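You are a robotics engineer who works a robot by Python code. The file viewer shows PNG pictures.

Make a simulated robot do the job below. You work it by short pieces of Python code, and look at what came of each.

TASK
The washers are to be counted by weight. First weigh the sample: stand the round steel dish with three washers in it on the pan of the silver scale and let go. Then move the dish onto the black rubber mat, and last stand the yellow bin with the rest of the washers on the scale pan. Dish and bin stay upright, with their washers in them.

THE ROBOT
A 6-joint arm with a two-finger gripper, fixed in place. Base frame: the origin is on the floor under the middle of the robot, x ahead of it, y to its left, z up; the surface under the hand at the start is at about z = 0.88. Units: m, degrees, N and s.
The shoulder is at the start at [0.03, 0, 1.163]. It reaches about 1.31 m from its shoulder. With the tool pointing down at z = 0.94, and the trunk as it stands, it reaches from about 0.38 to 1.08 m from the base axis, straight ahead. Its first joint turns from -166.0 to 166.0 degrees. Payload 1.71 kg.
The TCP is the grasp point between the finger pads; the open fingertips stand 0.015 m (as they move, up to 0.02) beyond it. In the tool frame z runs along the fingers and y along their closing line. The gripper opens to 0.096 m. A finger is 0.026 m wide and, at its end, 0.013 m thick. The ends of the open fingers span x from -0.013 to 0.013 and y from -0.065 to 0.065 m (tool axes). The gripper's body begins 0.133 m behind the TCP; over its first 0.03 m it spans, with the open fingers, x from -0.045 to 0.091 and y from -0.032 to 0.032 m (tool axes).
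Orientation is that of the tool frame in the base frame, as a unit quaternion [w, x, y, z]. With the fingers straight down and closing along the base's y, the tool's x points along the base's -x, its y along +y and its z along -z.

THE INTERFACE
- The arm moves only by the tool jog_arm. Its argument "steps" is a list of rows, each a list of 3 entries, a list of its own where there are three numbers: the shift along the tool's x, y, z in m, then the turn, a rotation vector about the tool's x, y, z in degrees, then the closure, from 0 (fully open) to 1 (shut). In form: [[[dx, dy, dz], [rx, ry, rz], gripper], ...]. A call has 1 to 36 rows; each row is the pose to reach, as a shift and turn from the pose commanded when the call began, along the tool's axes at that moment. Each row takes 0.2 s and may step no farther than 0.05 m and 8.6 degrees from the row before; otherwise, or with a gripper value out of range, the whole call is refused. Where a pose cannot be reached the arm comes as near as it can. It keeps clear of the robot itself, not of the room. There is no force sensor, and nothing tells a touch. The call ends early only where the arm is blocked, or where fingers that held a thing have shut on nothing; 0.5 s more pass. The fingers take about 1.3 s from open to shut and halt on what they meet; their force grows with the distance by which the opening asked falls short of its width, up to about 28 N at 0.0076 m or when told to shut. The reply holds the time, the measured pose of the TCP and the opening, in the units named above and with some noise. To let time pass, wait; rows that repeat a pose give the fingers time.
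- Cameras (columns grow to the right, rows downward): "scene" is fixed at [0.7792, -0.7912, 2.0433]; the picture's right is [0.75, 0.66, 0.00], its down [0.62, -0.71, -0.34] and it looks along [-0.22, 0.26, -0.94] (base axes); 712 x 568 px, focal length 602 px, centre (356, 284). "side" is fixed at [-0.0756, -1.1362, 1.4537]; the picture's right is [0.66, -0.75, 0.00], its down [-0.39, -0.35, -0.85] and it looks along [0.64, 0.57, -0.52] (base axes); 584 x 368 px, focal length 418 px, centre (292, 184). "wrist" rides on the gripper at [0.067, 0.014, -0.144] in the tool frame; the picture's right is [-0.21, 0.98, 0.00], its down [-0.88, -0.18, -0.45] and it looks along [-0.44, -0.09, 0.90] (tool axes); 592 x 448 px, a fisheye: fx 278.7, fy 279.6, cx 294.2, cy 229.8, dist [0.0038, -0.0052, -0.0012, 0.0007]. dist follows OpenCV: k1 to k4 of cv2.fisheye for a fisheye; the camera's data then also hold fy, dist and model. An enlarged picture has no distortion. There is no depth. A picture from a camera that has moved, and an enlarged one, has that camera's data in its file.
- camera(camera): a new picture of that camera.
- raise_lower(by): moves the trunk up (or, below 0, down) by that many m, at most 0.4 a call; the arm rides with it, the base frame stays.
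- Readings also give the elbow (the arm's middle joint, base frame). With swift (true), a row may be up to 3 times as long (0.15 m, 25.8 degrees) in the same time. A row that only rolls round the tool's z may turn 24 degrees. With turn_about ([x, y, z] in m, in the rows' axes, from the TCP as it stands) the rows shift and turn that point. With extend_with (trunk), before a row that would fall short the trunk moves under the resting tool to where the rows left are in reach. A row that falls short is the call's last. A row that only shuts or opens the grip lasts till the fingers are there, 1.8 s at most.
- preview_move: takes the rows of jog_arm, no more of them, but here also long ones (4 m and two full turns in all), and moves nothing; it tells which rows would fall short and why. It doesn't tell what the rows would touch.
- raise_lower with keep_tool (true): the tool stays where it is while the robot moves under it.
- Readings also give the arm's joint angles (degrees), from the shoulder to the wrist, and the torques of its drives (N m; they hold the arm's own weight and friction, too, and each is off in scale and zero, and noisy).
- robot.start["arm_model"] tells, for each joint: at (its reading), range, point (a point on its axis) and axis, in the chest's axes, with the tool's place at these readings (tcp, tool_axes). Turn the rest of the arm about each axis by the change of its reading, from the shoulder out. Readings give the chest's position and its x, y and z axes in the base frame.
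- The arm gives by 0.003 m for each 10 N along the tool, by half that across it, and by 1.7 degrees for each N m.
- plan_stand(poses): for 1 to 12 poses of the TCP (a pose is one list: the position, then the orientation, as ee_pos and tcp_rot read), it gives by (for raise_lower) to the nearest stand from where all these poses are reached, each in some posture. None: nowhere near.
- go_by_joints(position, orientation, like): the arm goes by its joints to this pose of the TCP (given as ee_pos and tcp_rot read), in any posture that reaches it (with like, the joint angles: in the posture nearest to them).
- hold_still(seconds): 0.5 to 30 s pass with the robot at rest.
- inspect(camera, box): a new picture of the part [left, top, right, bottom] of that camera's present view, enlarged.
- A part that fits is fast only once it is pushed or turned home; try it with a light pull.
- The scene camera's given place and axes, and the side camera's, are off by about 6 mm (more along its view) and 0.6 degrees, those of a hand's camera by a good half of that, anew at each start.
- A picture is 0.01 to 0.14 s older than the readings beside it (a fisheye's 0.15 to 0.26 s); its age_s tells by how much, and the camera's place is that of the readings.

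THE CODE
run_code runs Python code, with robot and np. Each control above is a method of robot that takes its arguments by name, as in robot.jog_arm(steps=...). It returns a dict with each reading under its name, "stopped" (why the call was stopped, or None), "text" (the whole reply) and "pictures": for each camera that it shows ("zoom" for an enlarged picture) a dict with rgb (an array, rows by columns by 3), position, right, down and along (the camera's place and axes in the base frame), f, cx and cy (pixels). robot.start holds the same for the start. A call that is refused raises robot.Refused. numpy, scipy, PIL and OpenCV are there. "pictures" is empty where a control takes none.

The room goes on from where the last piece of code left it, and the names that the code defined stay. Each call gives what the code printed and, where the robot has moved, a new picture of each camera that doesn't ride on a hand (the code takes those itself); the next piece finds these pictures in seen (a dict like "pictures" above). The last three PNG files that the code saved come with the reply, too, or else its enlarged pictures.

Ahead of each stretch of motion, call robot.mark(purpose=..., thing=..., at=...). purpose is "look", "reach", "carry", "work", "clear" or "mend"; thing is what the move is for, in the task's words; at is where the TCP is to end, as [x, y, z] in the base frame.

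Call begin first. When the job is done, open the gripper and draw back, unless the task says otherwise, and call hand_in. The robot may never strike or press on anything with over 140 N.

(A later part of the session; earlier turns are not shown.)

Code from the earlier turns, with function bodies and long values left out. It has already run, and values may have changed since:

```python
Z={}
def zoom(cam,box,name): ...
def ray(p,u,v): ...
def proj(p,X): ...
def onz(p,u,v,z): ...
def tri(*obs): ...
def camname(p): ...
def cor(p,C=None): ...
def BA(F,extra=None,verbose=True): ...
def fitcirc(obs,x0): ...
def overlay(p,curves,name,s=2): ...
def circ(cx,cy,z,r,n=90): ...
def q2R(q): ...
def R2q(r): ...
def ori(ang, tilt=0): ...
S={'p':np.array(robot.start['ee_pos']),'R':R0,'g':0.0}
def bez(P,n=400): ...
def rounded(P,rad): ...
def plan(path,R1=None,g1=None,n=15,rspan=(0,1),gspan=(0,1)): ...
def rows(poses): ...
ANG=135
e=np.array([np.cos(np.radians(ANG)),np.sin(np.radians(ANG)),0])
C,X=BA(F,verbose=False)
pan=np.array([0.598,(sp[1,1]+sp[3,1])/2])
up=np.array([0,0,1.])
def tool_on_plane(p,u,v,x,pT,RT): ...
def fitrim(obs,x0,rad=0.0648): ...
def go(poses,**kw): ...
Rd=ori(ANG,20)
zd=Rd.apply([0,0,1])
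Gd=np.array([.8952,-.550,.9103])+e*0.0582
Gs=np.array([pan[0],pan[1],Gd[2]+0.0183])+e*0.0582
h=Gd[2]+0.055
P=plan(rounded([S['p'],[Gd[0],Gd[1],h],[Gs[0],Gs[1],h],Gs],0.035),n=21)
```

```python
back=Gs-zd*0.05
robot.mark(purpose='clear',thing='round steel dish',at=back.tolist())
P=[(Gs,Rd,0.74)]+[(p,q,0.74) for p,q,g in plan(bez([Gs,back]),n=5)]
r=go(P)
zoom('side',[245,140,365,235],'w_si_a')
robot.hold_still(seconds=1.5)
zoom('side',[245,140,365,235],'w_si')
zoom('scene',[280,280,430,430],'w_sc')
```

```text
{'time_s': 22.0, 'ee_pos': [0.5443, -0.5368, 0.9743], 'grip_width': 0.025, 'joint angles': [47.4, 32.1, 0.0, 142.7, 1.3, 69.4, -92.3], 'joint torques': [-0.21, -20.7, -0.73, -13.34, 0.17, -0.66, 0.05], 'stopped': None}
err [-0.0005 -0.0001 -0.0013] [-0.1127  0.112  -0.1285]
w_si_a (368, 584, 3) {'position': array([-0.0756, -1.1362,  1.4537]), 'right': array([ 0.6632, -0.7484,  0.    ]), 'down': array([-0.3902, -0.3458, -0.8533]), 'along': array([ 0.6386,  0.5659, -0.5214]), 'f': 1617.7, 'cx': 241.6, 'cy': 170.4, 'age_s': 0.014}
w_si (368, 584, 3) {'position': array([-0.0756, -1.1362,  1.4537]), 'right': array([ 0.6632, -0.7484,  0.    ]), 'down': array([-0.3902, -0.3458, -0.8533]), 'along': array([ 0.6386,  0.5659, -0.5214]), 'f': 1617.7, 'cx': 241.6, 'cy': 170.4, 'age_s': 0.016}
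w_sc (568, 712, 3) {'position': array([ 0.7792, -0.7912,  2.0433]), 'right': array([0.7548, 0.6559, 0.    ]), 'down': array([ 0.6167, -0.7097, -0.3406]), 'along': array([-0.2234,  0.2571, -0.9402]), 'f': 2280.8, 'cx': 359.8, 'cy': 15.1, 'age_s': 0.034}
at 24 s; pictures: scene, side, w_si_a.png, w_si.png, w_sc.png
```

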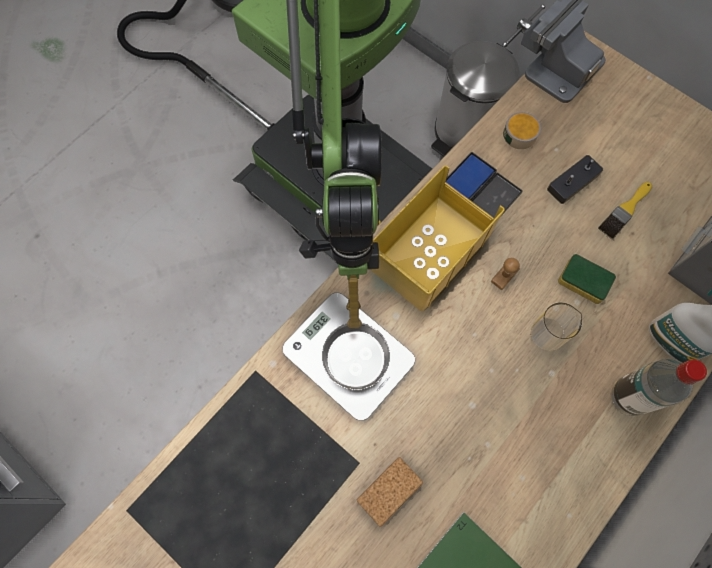

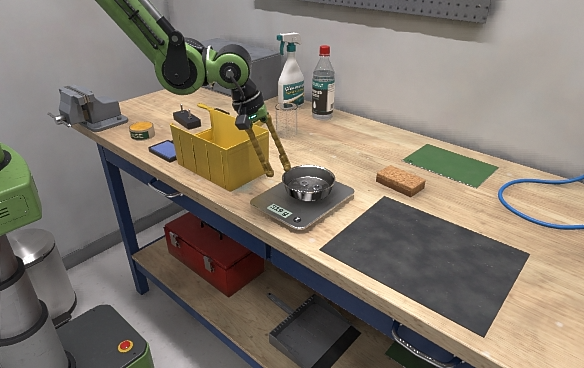

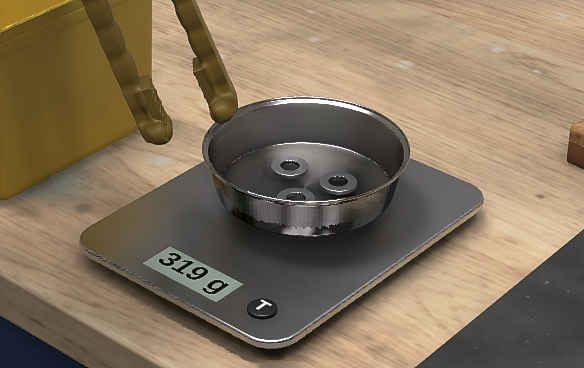

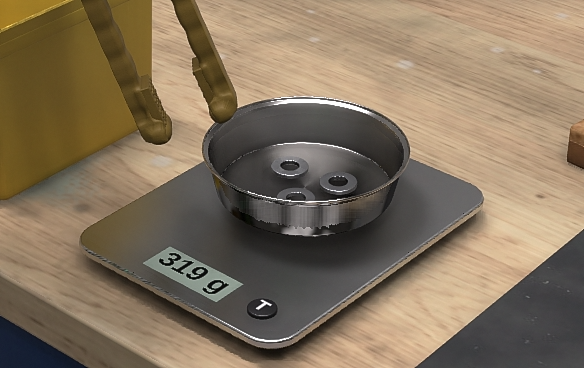

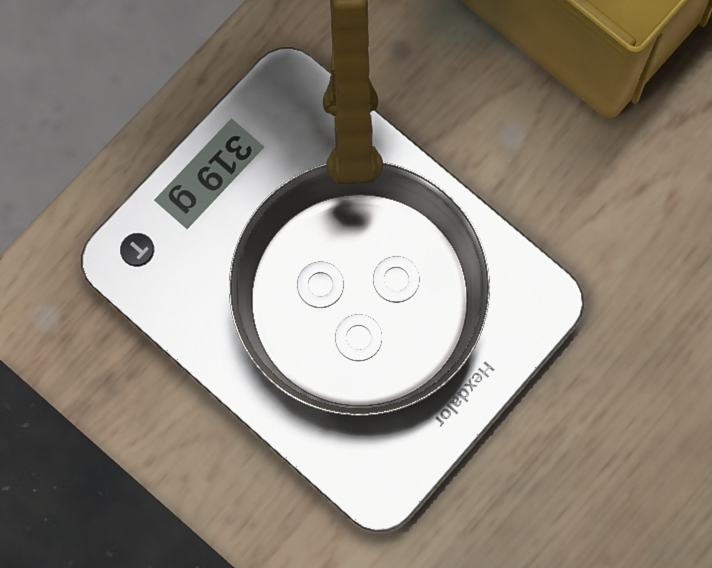

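```python
G2=np.array([0.5590,-0.5468,0.9283])
robot.mark(purpose='reach',thing='round steel dish',at=G2.tolist())
r=go(plan(bez([S['p'],G2-zd*0.03,G2]),n=6)+[(G2,Rd,1.0)])
zoom('side',[245,140,365,235],'g_si3')
zoom('wrist',[100,100,370,330],'g_w3')
```

```text
{'time_s': 25.9, 'ee_pos': [0.5591, -0.5446, 0.9269], 'grip_width': 0.0028, 'joint angles': [47.0, 37.9, 0.0, 146.6, 1.1, 69.2, -92.0], 'joint torques': [-0.29, -21.21, -0.7, -10.83, 0.05, 0.51, -0.01], 'stopped': None}
err [ 0.0001  0.0022 -0.0014] [-0.4179 -0.0359 -0.2556]
g_si3 (368, 584, 3) {'position': array([-0.0756, -1.1362,  1.4537]), 'right': array([ 0.6632, -0.7484,  0.    ]), 'down': array([-0.3902, -0.3458, -0.8533]), 'along': array([ 0.6386,  0.5659, -0.5214]), 'f': 1617.7, 'cx': 241.6, 'cy': 170.4, 'age_s': 0.02}
g_w3 (592, 592, 3) {'position': array([ 0.4671, -0.5484,  1.0573]), 'right': array([-0.5014,  0.7966, -0.3378]), 'down': array([0.6378, 0.604 , 0.4777]), 'along': array([ 0.5845,  0.0241, -0.811 ]), 'f': 483.2, 'cx': 446.1, 'cy': 334.4, 'age_s': 0.202}
at 26 s; pictures: scene, side, g_si3.png, g_w3.png
```

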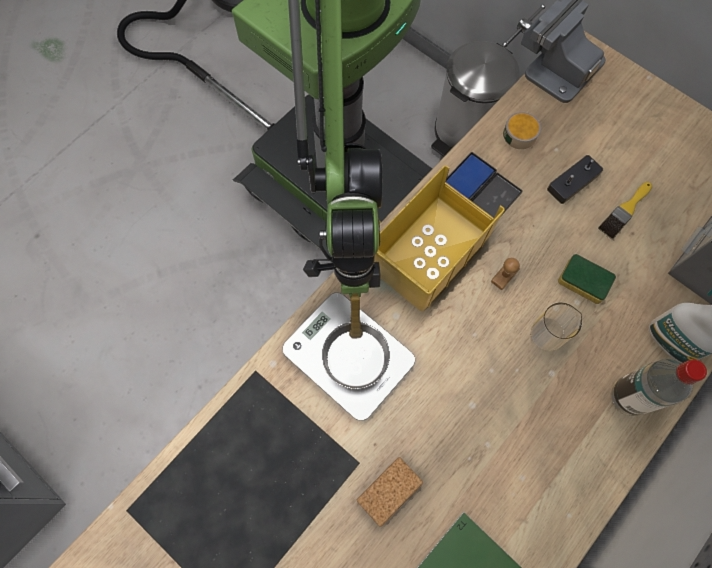

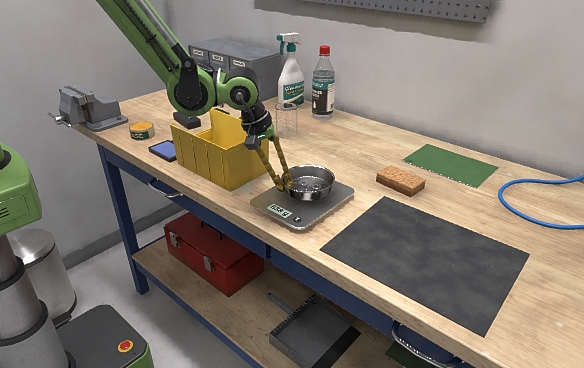

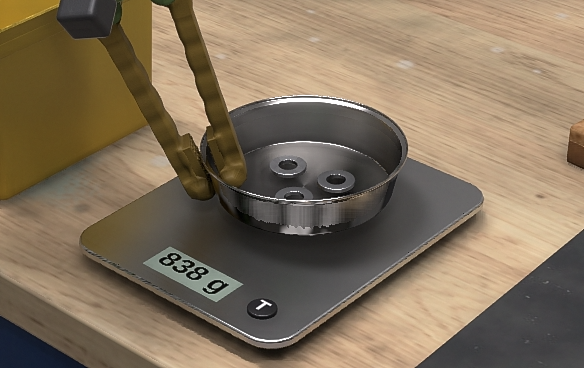

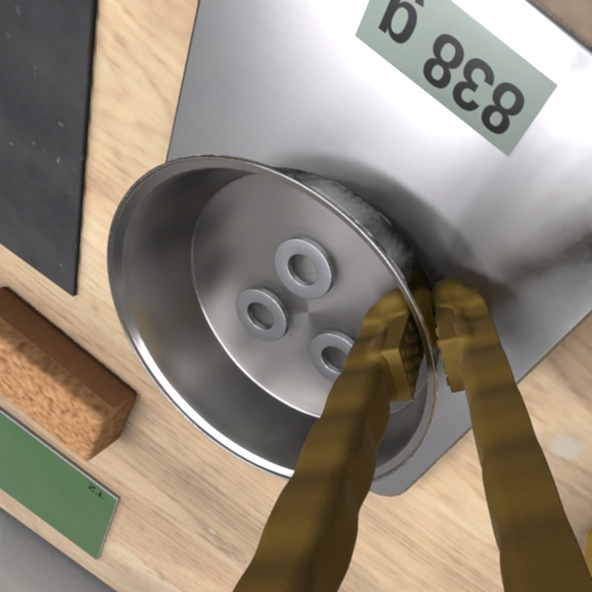

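```python
Gm=np.array([0.597,-0.893,0.9115])+e*0.0582
robot.mark(purpose='carry',thing='round steel dish',at=Gm.tolist())
h=G2[2]+0.035
P=plan(rounded([G2,[G2[0],G2[1],h],[Gm[0],Gm[1],h-0.005],Gm],0.035),n=23)
r=go(P)
zoom('side',[335,170,475,290],'m_si')
zoom('wrist',[100,100,370,330],'m_w')
```

```text
{'time_s': 30.6, 'ee_pos': [0.5552, -0.8506, 0.9121], 'grip_width': 0.0028, 'joint angles': [60.5, 58.9, 0.0, 125.0, 6.3, 69.9, -106.4], 'joint torques': [0.98, -31.6, -0.62, -15.93, 0.12, 0.15, -0.05], 'stopped': None}
err [-0.0006  0.0012  0.0006] [-0.3821 -0.1218 -0.1329]
m_si (368, 584, 3) {'position': array([-0.0756, -1.1362,  1.4537]), 'right': array([ 0.6632, -0.7484,  0.    ]), 'down': array([-0.3902, -0.3458, -0.8533]), 'along': array([ 0.6386,  0.5659, -0.5214]), 'f': 1280.6, 'cx': -54.5, 'cy': 42.9, 'age_s': 0.027}
m_w (592, 592, 3) {'position': array([ 0.4633, -0.8528,  1.0425]), 'right': array([-0.5008,  0.7947, -0.3431]), 'down': array([0.6345, 0.6066, 0.479 ]), 'along': array([ 0.5888,  0.0221, -0.808 ]), 'f': 483.2, 'cx': 446.1, 'cy': 334.4, 'age_s': 0.21}
at 31 s; pictures: scene, side, m_si.png, m_w.png
```

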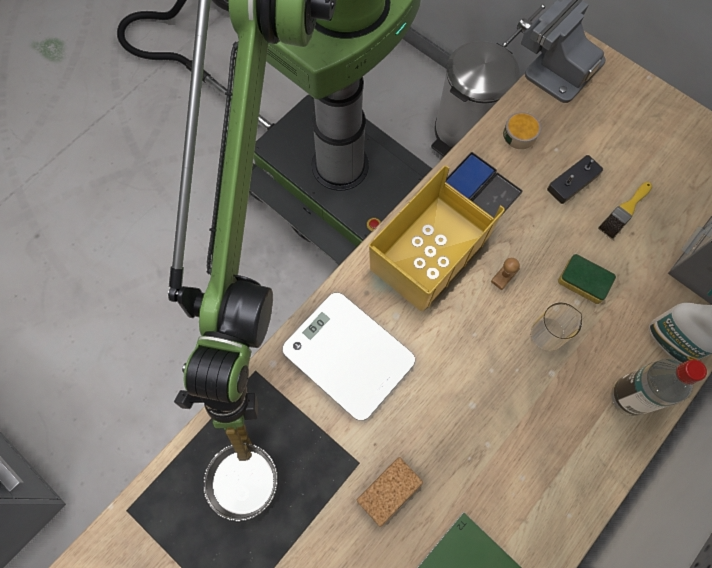

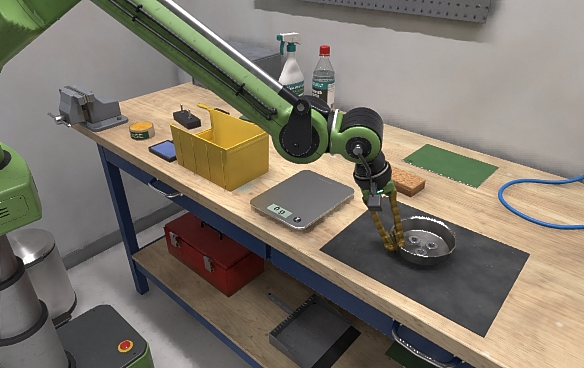

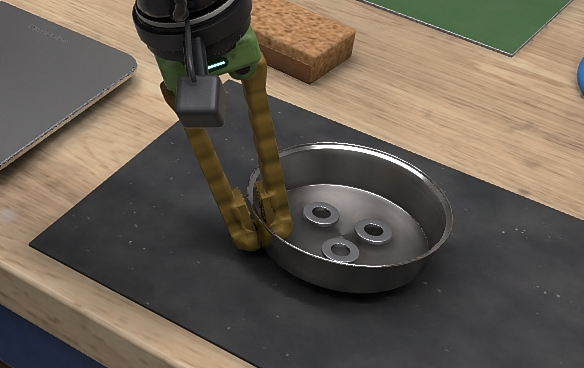

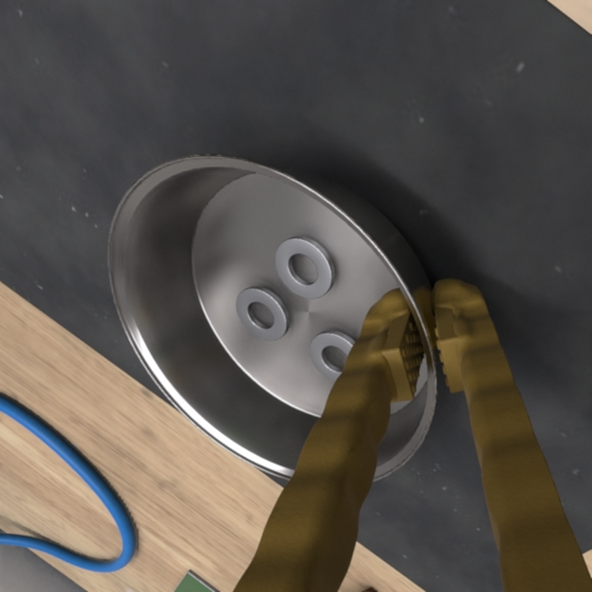

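```python
ribs=[]
for u,v in [(137,141),(181,161),(228,184),(279,207)]:
    o,d=ray(cor(Z['bin_si']),u,v); ribs.append(o+d*(0.4855-o[0])/d[0])
print(np.array(ribs))
Rb=ori(180,6.5); zb=Rb.apply([0,0,1])
Gb=np.array([0.4875,-0.319,0.975]); preb=Gb-zb*0.075
path=rounded([Gm,Gm-zd*0.15,Gb-zb*0.135,preb],0.09)
S['g']=0.74
P=plan(path,Rb,0.6,n=26,rspan=(0.12,.9),gspan=(.3,.7))
S['g']=1.0
pv=robot.preview_move(steps=rows(P+[(Gb,Rb,.6)]))['text'];print(pv)
if 'every row is in reach' in pv:
    k=6
    S['g']=0.74
    out=Gm-zd*0.055
    Pa=[(Gm,Rd,0.74)]+plan(bez([Gm,out]),n=4)
    robot.mark(purpose='clear',thing='round steel dish',at=out.tolist())
    r=go(Pa)
    if not r['stopped']:
        robot.mark(purpose='reach',thing='yellow bin',at=Gb.tolist())
        r=go(plan(rounded([out,Gm-zd*0.15,Gb-zb*0.135,preb],0.09),Rb,0.6,n=23,rspan=(0.03,.9),gspan=(.3,.7)))
        zoom('side',[335,170,475,290],'m_si2')
        zoom('side',[150,60,300,200],'b_si')
        w2=robot.camera(camera='wrist')['pictures']['wrist']
        top=np.vstack([bez([X[a],X[b]],40) for a,b in [('binA','binC'),('binA','binB'),('binB','binD')]])
        overlay(w2,[(top,(255,0,0)),(bez([preb,Gb],10),(0,255,255)),(np.array(ribs),(0,0,255))],'w2')
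```

```text
[[ 0.4855 -0.2324  0.9939]
 [ 0.4855 -0.2898  0.994 ]
 [ 0.4855 -0.3472  0.9927]
 [ 0.4855 -0.406   0.9931]]
every row is in reach
{'time_s': 32.7, 'ee_pos': [0.5426, -0.8375, 0.9627], 'grip_width': 0.025, 'joint angles': [60.8, 53.7, 0.0, 123.0, 6.2, 70.3, -106.7], 'joint torques': [0.49, -31.64, -0.66, -18.18, 0.21, -0.44, -0.06], 'stopped': None}
err [ 0.0001  0.001  -0.0005] [-0.1634  0.2346 -0.0426]
{'time_s': 37.5, 'ee_pos': [0.4797, -0.3165, 1.0478], 'grip_width': 0.0379, 'joint angles': [38.3, 12.2, 0.0, 138.6, 4.5, 84.0, -128.3], 'joint torques': [-0.91, -13.04, -0.9, -14.98, 0.09, -0.1, 0.01], 'stopped': None}
err [ 0.0007  0.0025 -0.0017] [-0.2335 -0.0664 -0.1756]
m_si2 (368, 584, 3) {'position': array([-0.0756, -1.1362,  1.4537]), 'right': array([ 0.6632, -0.7484,  0.    ]), 'down': array([-0.3902, -0.3458, -0.8533]), 'along': array([ 0.6386,  0.5659, -0.5214]), 'f': 1280.6, 'cx': -54.5, 'cy': 42.9, 'age_s': 0.038}
b_si (368, 584, 3) {'position': array([-0.0756, -1.1362,  1.4537]), 'right': array([ 0.6632, -0.7484,  0.    ]), 'down': array([-0.3902, -0.3458, -0.8533]), 'along': array([ 0.6386,  0.5659, -0.5214]), 'f': 1097.7, 'cx': 468.1, 'cy': 325.9, 'age_s': 0.038}
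at 38 s; pictures: scene, side, m_si2.png, b_si.png, w2.png
```

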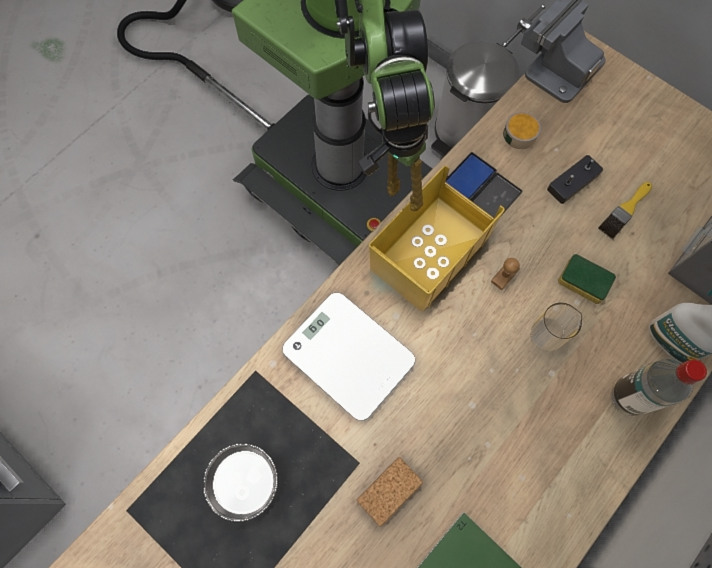

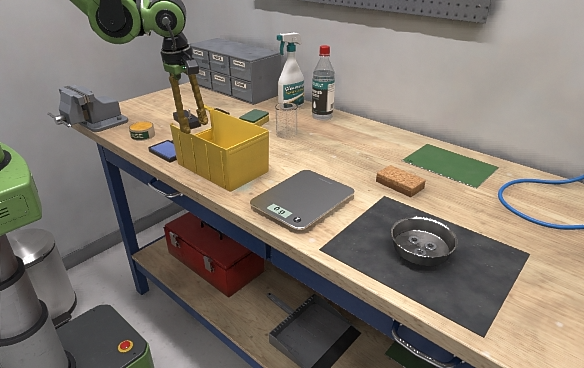

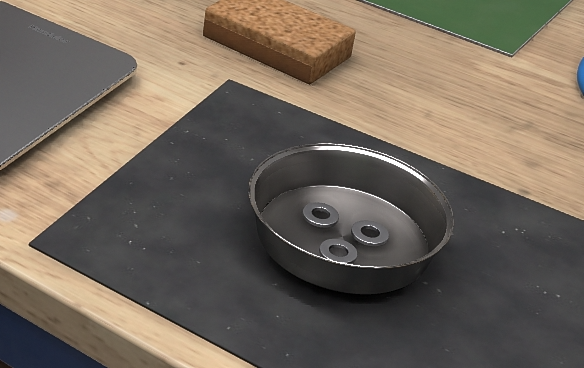

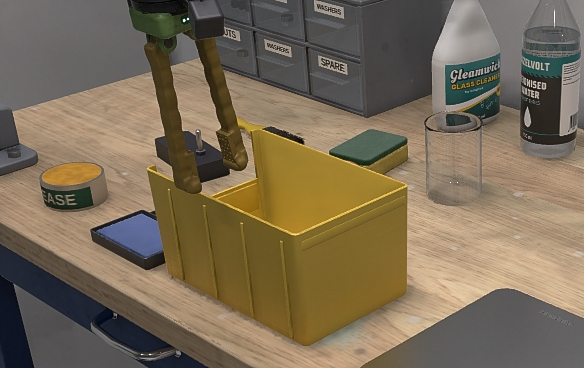

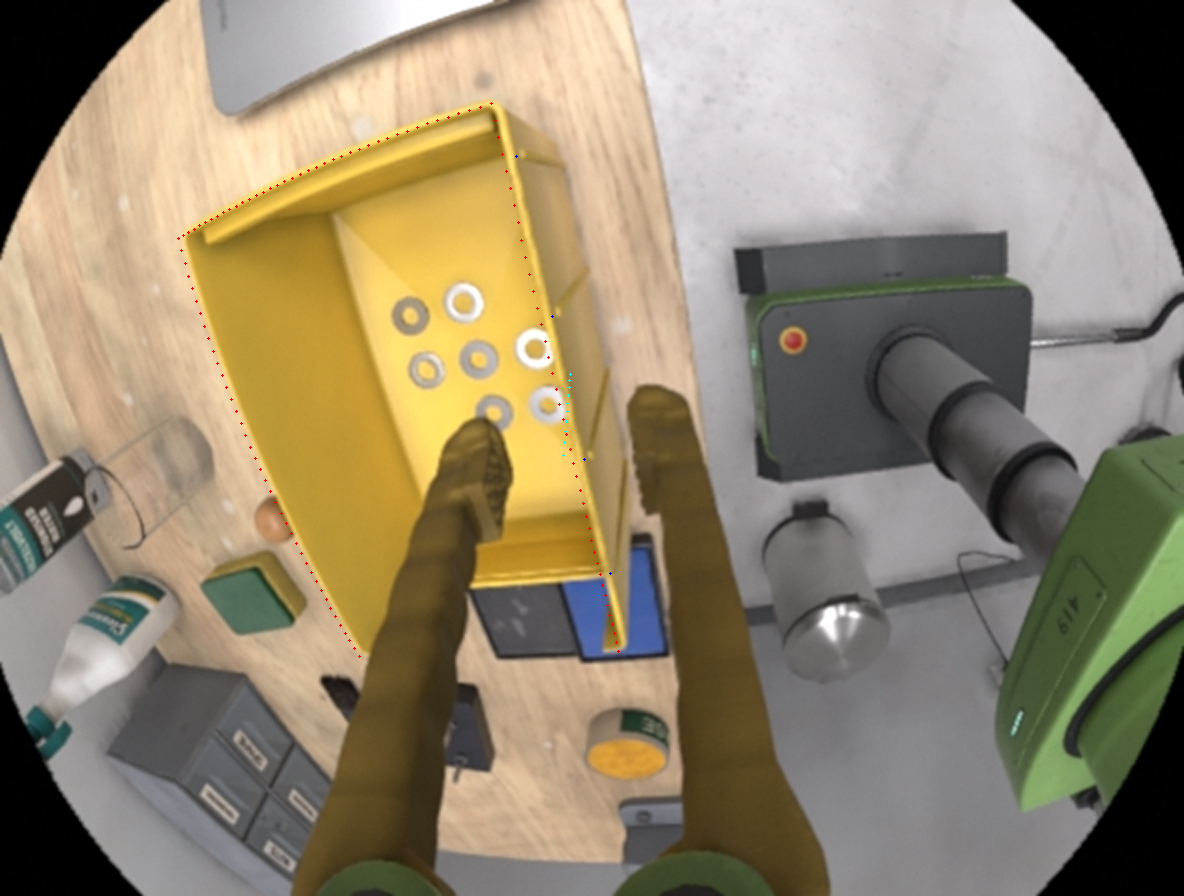

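```python
Gb=np.array([0.4868,-0.3215,0.976])
robot.mark(purpose='reach',thing='yellow bin',at=Gb.tolist())
r=go(plan(bez([S['p'],Gb]),n=7)+[(Gb,Rb,1.0)])
zoom('side',[150,70,300,200],'b_si1')
zoom('wrist',[80,40,370,340],'b_w1')
```

```text
{'time_s': 40.3, 'ee_pos': [0.4874, -0.3189, 0.976], 'grip_width': 0.0032, 'joint angles': [38.0, 21.3, 0.0, 149.1, 4.4, 84.0, -128.0], 'joint torques': [-0.59, -15.02, -0.74, -11.8, 0.07, -0.1, -0.06], 'stopped': None}
err [0.0006 0.0026 0.    ] [-0.1526  0.0145 -0.171 ]
b_si1 (368, 584, 3) {'position': array([-0.0756, -1.1362,  1.4537]), 'right': array([ 0.6632, -0.7484,  0.    ]), 'down': array([-0.3902, -0.3458, -0.8533]), 'along': array([ 0.6386,  0.5659, -0.5214]), 'f': 1182.1, 'cx': 481.7, 'cy': 322.7, 'age_s': 0.042}
b_w1 (592, 592, 3) {'position': array([ 0.4556, -0.387 ,  1.1167]), 'right': array([-0.9715,  0.2092, -0.1117]), 'down': array([0.136 , 0.8773, 0.4602]), 'along': array([ 0.1943,  0.4319, -0.8807]), 'f': 362.9, 'cx': 460.7, 'cy': 397.9, 'age_s': 0.191}
at 40 s; pictures: scene, side, b_si1.png, b_w1.png
```

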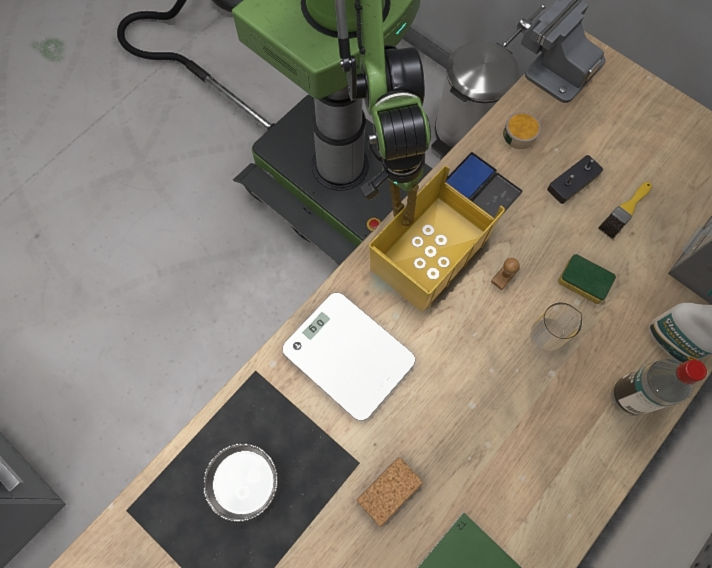

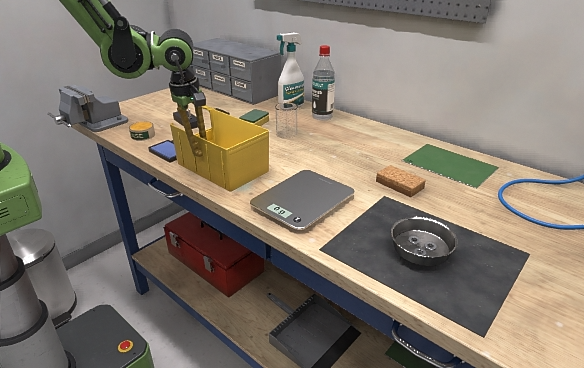

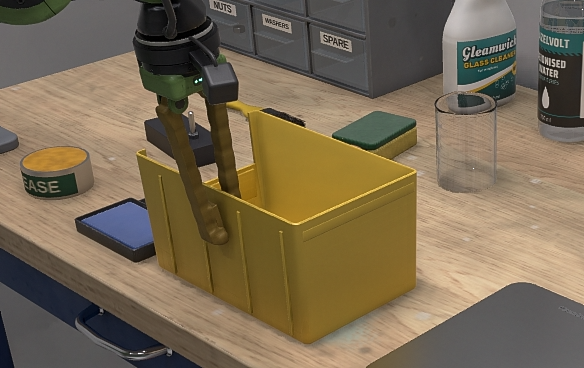

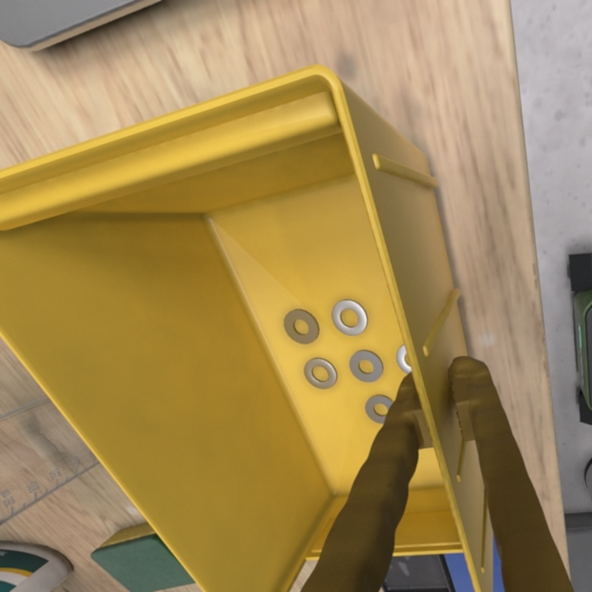

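```python
bc=np.array([0.560,-0.311])
Gp=Gb+np.array([0.600-bc[0],-0.589-bc[1],0.0183])
print(Gp)
robot.mark(purpose='carry',thing='yellow bin',at=Gp.tolist())
r=go(plan(bez([Gb,Gb+up*0.025]),n=6))
zoom('side',[150,70,300,200],'b_si2')
zoom('wrist',[80,40,370,340],'b_w2')
```

```text
[ 0.5268 -0.5995  0.9943]
{'time_s': 41.9, 'ee_pos': [0.488, -0.3211, 1.0001], 'grip_width': 0.0032, 'joint angles': [38.1, 18.5, 0.0, 145.4, 4.7, 84.1, -128.1], 'joint torques': [-1.06, -15.0, -0.89, -13.52, 0.32, -0.58, 0.03], 'stopped': None}
err [ 0.0012  0.0004 -0.0009] [ 0.0993 -0.0664 -0.319 ]
b_si2 (368, 584, 3) {'position': array([-0.0756, -1.1362,  1.4537]), 'right': array([ 0.6632, -0.7484,  0.    ]), 'down': array([-0.3902, -0.3458, -0.8533]), 'along': array([ 0.6386,  0.5659, -0.5214]), 'f': 1182.1, 'cx': 481.7, 'cy': 322.7, 'age_s': 0.028}
b_w2 (592, 592, 3) {'position': array([ 0.4579, -0.3878,  1.1403]), 'right': array([-0.9712,  0.2099, -0.1122]), 'down': array([0.1354, 0.8752, 0.4646]), 'along': array([ 0.1957,  0.436 , -0.8784]), 'f': 362.9, 'cx': 460.7, 'cy': 397.9, 'age_s': 0.21}
at 42 s; pictures: scene, side, b_si2.png, b_w2.png
```

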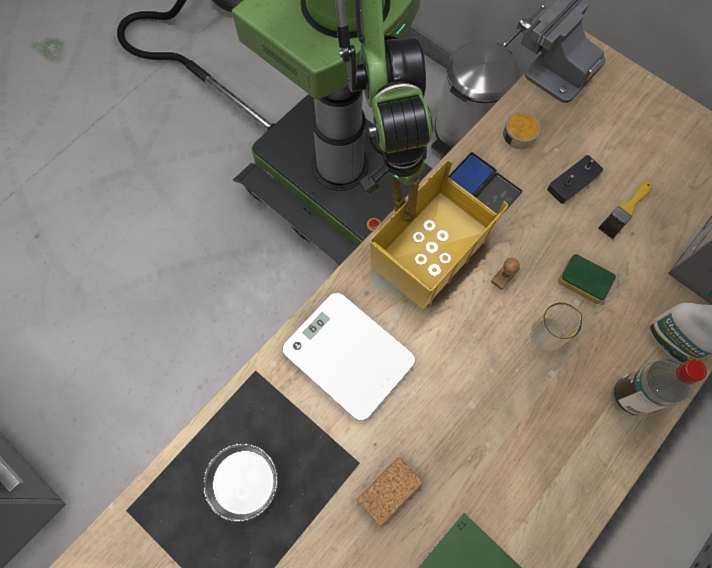

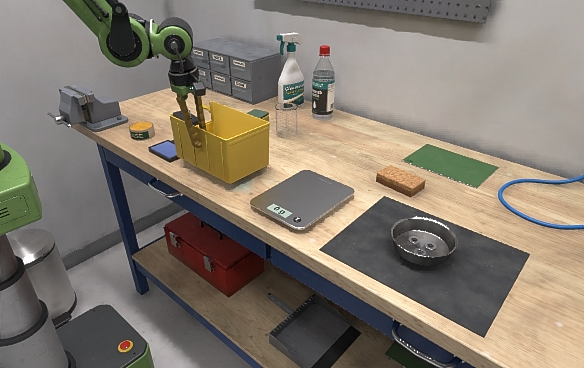

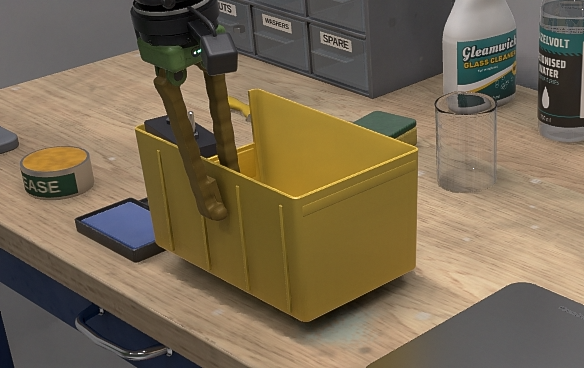

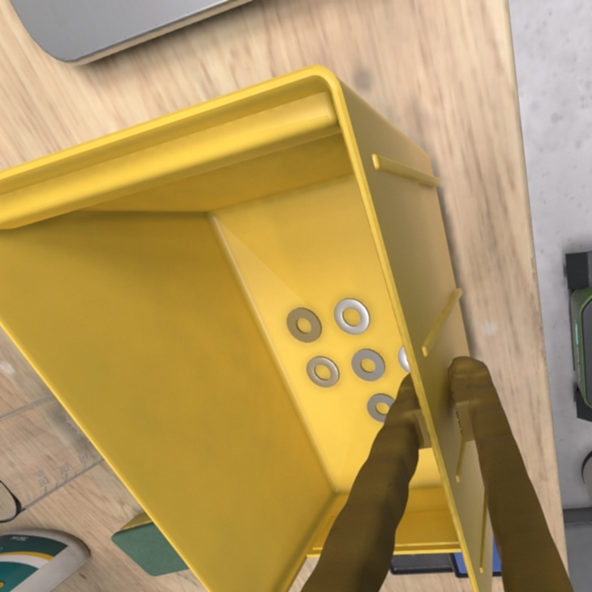

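```python
h=Gb[2]+0.055
Gp=Gp+np.array([0.001,0,-0.0003])
r=go(plan(rounded([S['p'],[Gb[0],Gb[1],h],[Gp[0],Gp[1],h],Gp],0.035),n=21))
zoom('side',[230,90,380,240],'p_si')
zoom('scene',[270,260,450,440],'p_sc')
zoom('wrist',[80,40,370,340],'p_w')
```

```text
{'time_s': 46.4, 'ee_pos': [0.5277, -0.5987, 0.9942], 'grip_width': 0.0032, 'joint angles': [53.2, 37.5, 0.0, 131.8, 6.2, 85.2, -143.2], 'joint torques': [-0.27, -25.72, -0.8, -16.81, 0.29, -0.02, 0.07], 'stopped': None}
err [-0.0001  0.0008  0.0002] [-0.1434 -0.4708 -0.3327]
p_si (368, 584, 3) {'position': array([-0.0756, -1.1362,  1.4537]), 'right': array([ 0.6632, -0.7484,  0.    ]), 'down': array([-0.3902, -0.3458, -0.8533]), 'along': array([ 0.6386,  0.5659, -0.5214]), 'f': 1024.5, 'cx': 260.1, 'cy': 230.6, 'age_s': 0.018}
p_sc (568, 712, 3) {'position': array([ 0.7792, -0.7912,  2.0433]), 'right': array([0.7548, 0.6559, 0.    ]), 'down': array([ 0.6167, -0.7097, -0.3406]), 'along': array([-0.2234,  0.2571, -0.9402]), 'f': 1900.7, 'cx': 343.4, 'cy': 75.7, 'age_s': 0.036}
p_w (592, 592, 3) {'position': array([ 0.4968, -0.6648,  1.1335]), 'right': array([-0.9706,  0.2095, -0.1184]), 'down': array([0.1329, 0.8767, 0.4623]), 'along': array([ 0.2006,  0.4329, -0.8789]), 'f': 362.9, 'cx': 460.7, 'cy': 397.9, 'age_s': 0.201}
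at 46 s; pictures: scene, side, p_si.png, p_sc.png, p_w.png
```

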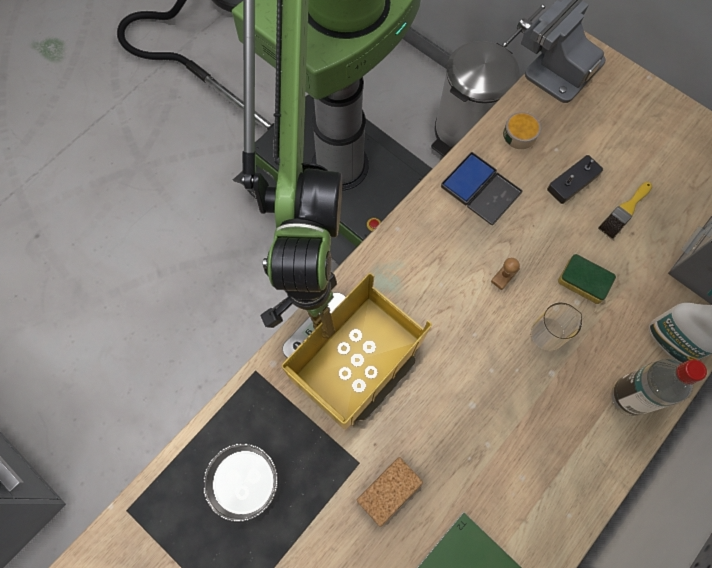

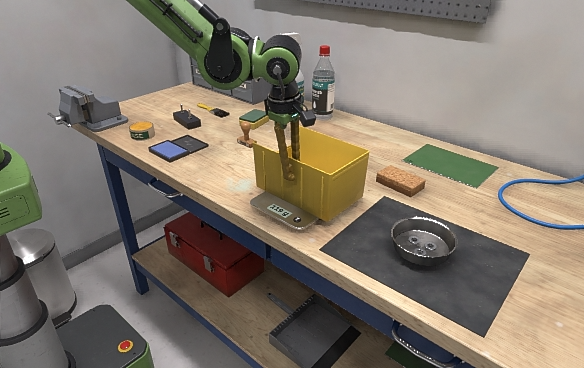

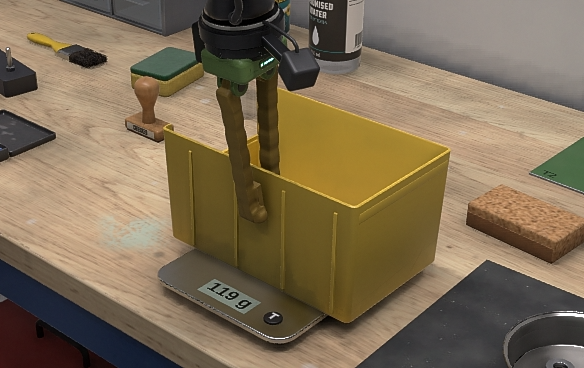

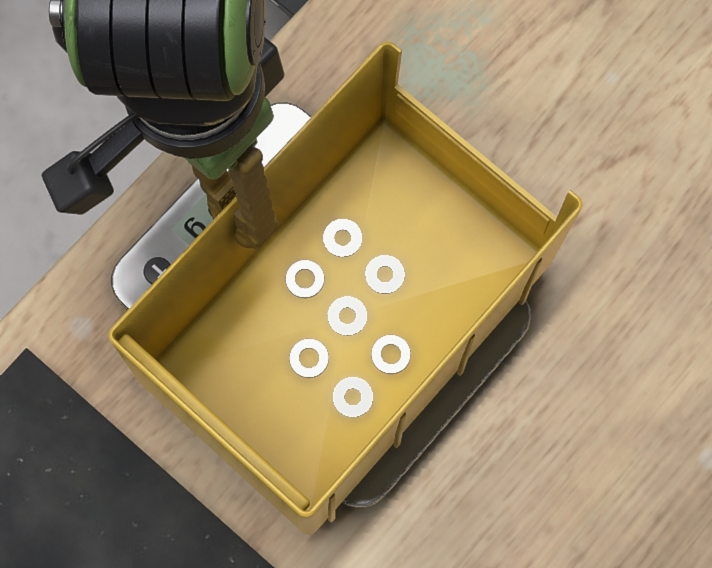

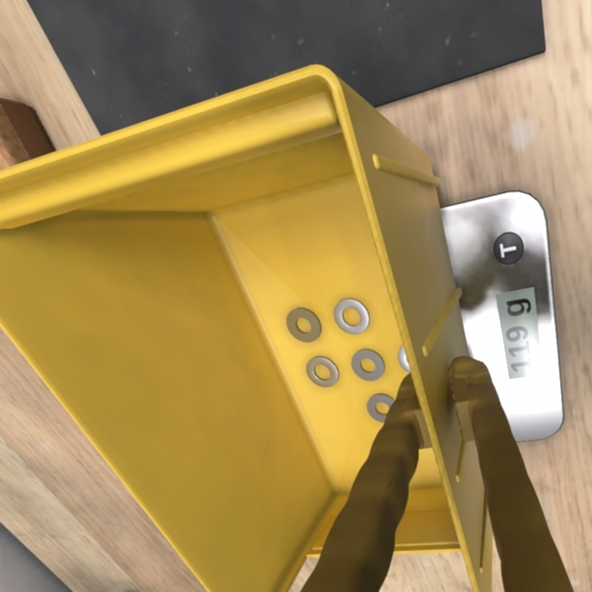

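```python
Gq=Gp-up*0.001
end=Gq-zb*0.17+np.array([-0.02,0.02,0])
r=go([(Gq,Rb,1.0)])
robot.mark(purpose='clear',thing='yellow bin',at=end.tolist())
S['g']=0.6
r=go([(Gq,Rb,0.6)]+plan(bez([Gq,Gq-zb*0.11,end]),g1=0.0,n=10,gspan=(0.3,0.95)))
zoom('side',[230,90,380,240],'e_si')
zoom('scene',[270,260,450,440],'e_sc')
zoom('side',[310,180,540,345],'e_mat')
```

```text
{'time_s': 46.9, 'ee_pos': [0.527, -0.5979, 0.9937], 'grip_width': 0.0032, 'joint angles': [53.1, 37.5, 0.0, 131.9, 6.2, 85.2, -143.1], 'joint torques': [-1.34, -25.71, -0.67, -16.66, 0.27, -0.33, -0.03], 'stopped': None}
err [-0.0008  0.0016  0.0007] [-0.058  -0.3948 -0.4093]
{'time_s': 50.4, 'ee_pos': [0.4891, -0.5765, 1.1615], 'grip_width': 0.0959, 'joint angles': [54.7, 22.8, 0.0, 116.2, 5.9, 85.7, -145.0], 'joint torques': [-1.46, -19.94, -0.87, -18.45, 0.19, -0.3, -0.01], 'stopped': None}
err [ 0.0005  0.003  -0.0004] [-0.0809  0.0954 -0.0046]
e_si (368, 584, 3) {'position': array([-0.0756, -1.1362,  1.4537]), 'right': array([ 0.6632, -0.7484,  0.    ]), 'down': array([-0.3902, -0.3458, -0.8533]), 'along': array([ 0.6386,  0.5659, -0.5214]), 'f': 1024.5, 'cx': 260.1, 'cy': 230.6, 'age_s': 0.041}
e_sc (568, 712, 3) {'position': array([ 0.7792, -0.7912,  2.0433]), 'right': array([0.7548, 0.6559, 0.    ]), 'down': array([ 0.6167, -0.7097, -0.3406]), 'along': array([-0.2234,  0.2571, -0.9402]), 'f': 1900.7, 'cx': 343.4, 'cy': 75.7, 'age_s': 0.025}
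e_mat (368, 584, 3) {'position': array([-0.0756, -1.1362,  1.4537]), 'right': array([ 0.6632, -0.7484,  0.    ]), 'down': array([-0.3902, -0.3458, -0.8533]), 'along': array([ 0.6386,  0.5659, -0.5214]), 'f': 931.4, 'cx': -4.6, 'cy': 8.9, 'age_s': 0.041}
at 50 s; pictures: scene, side, e_si.png, e_sc.png, e_mat.png
```

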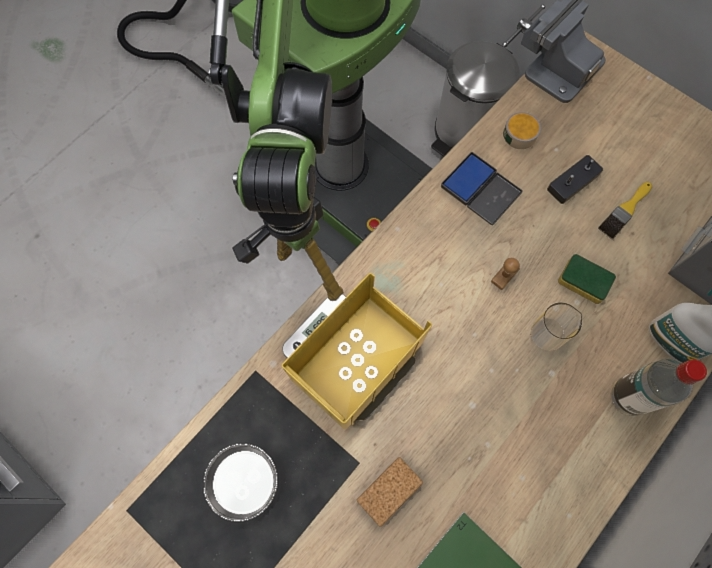

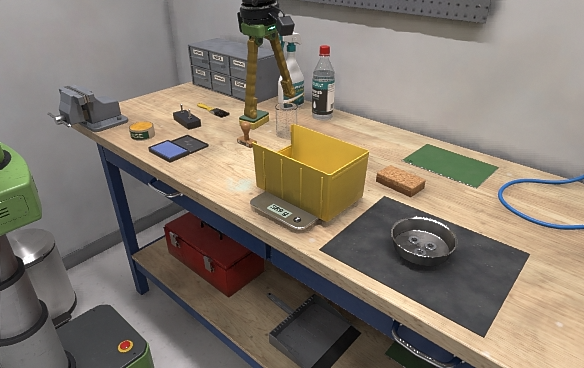

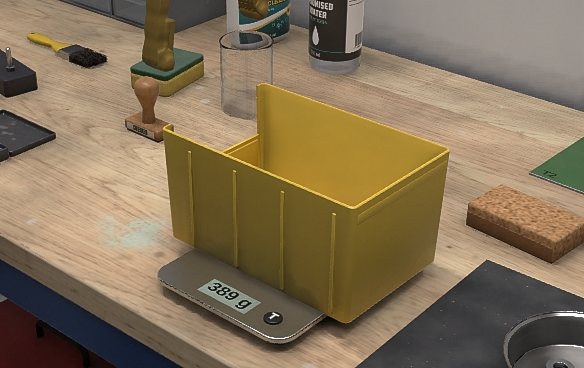

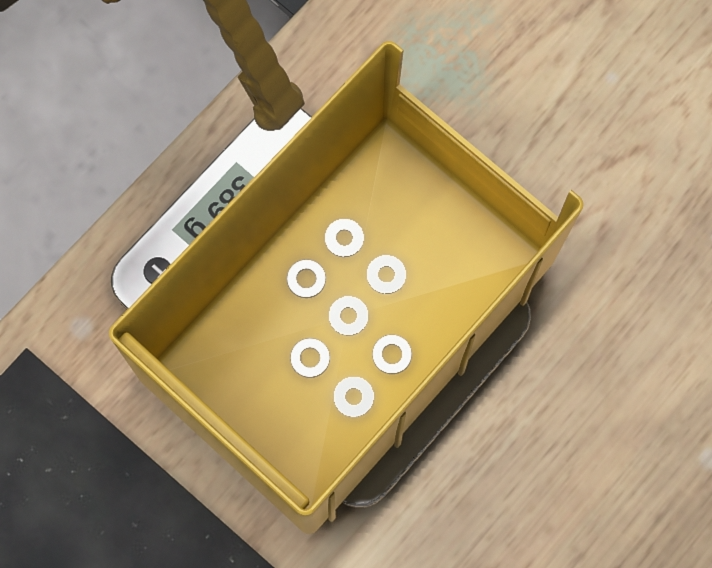

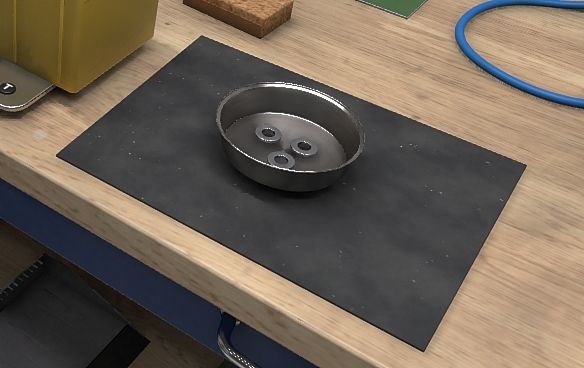

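Request:
hand_in()

```text
Handed in.
```

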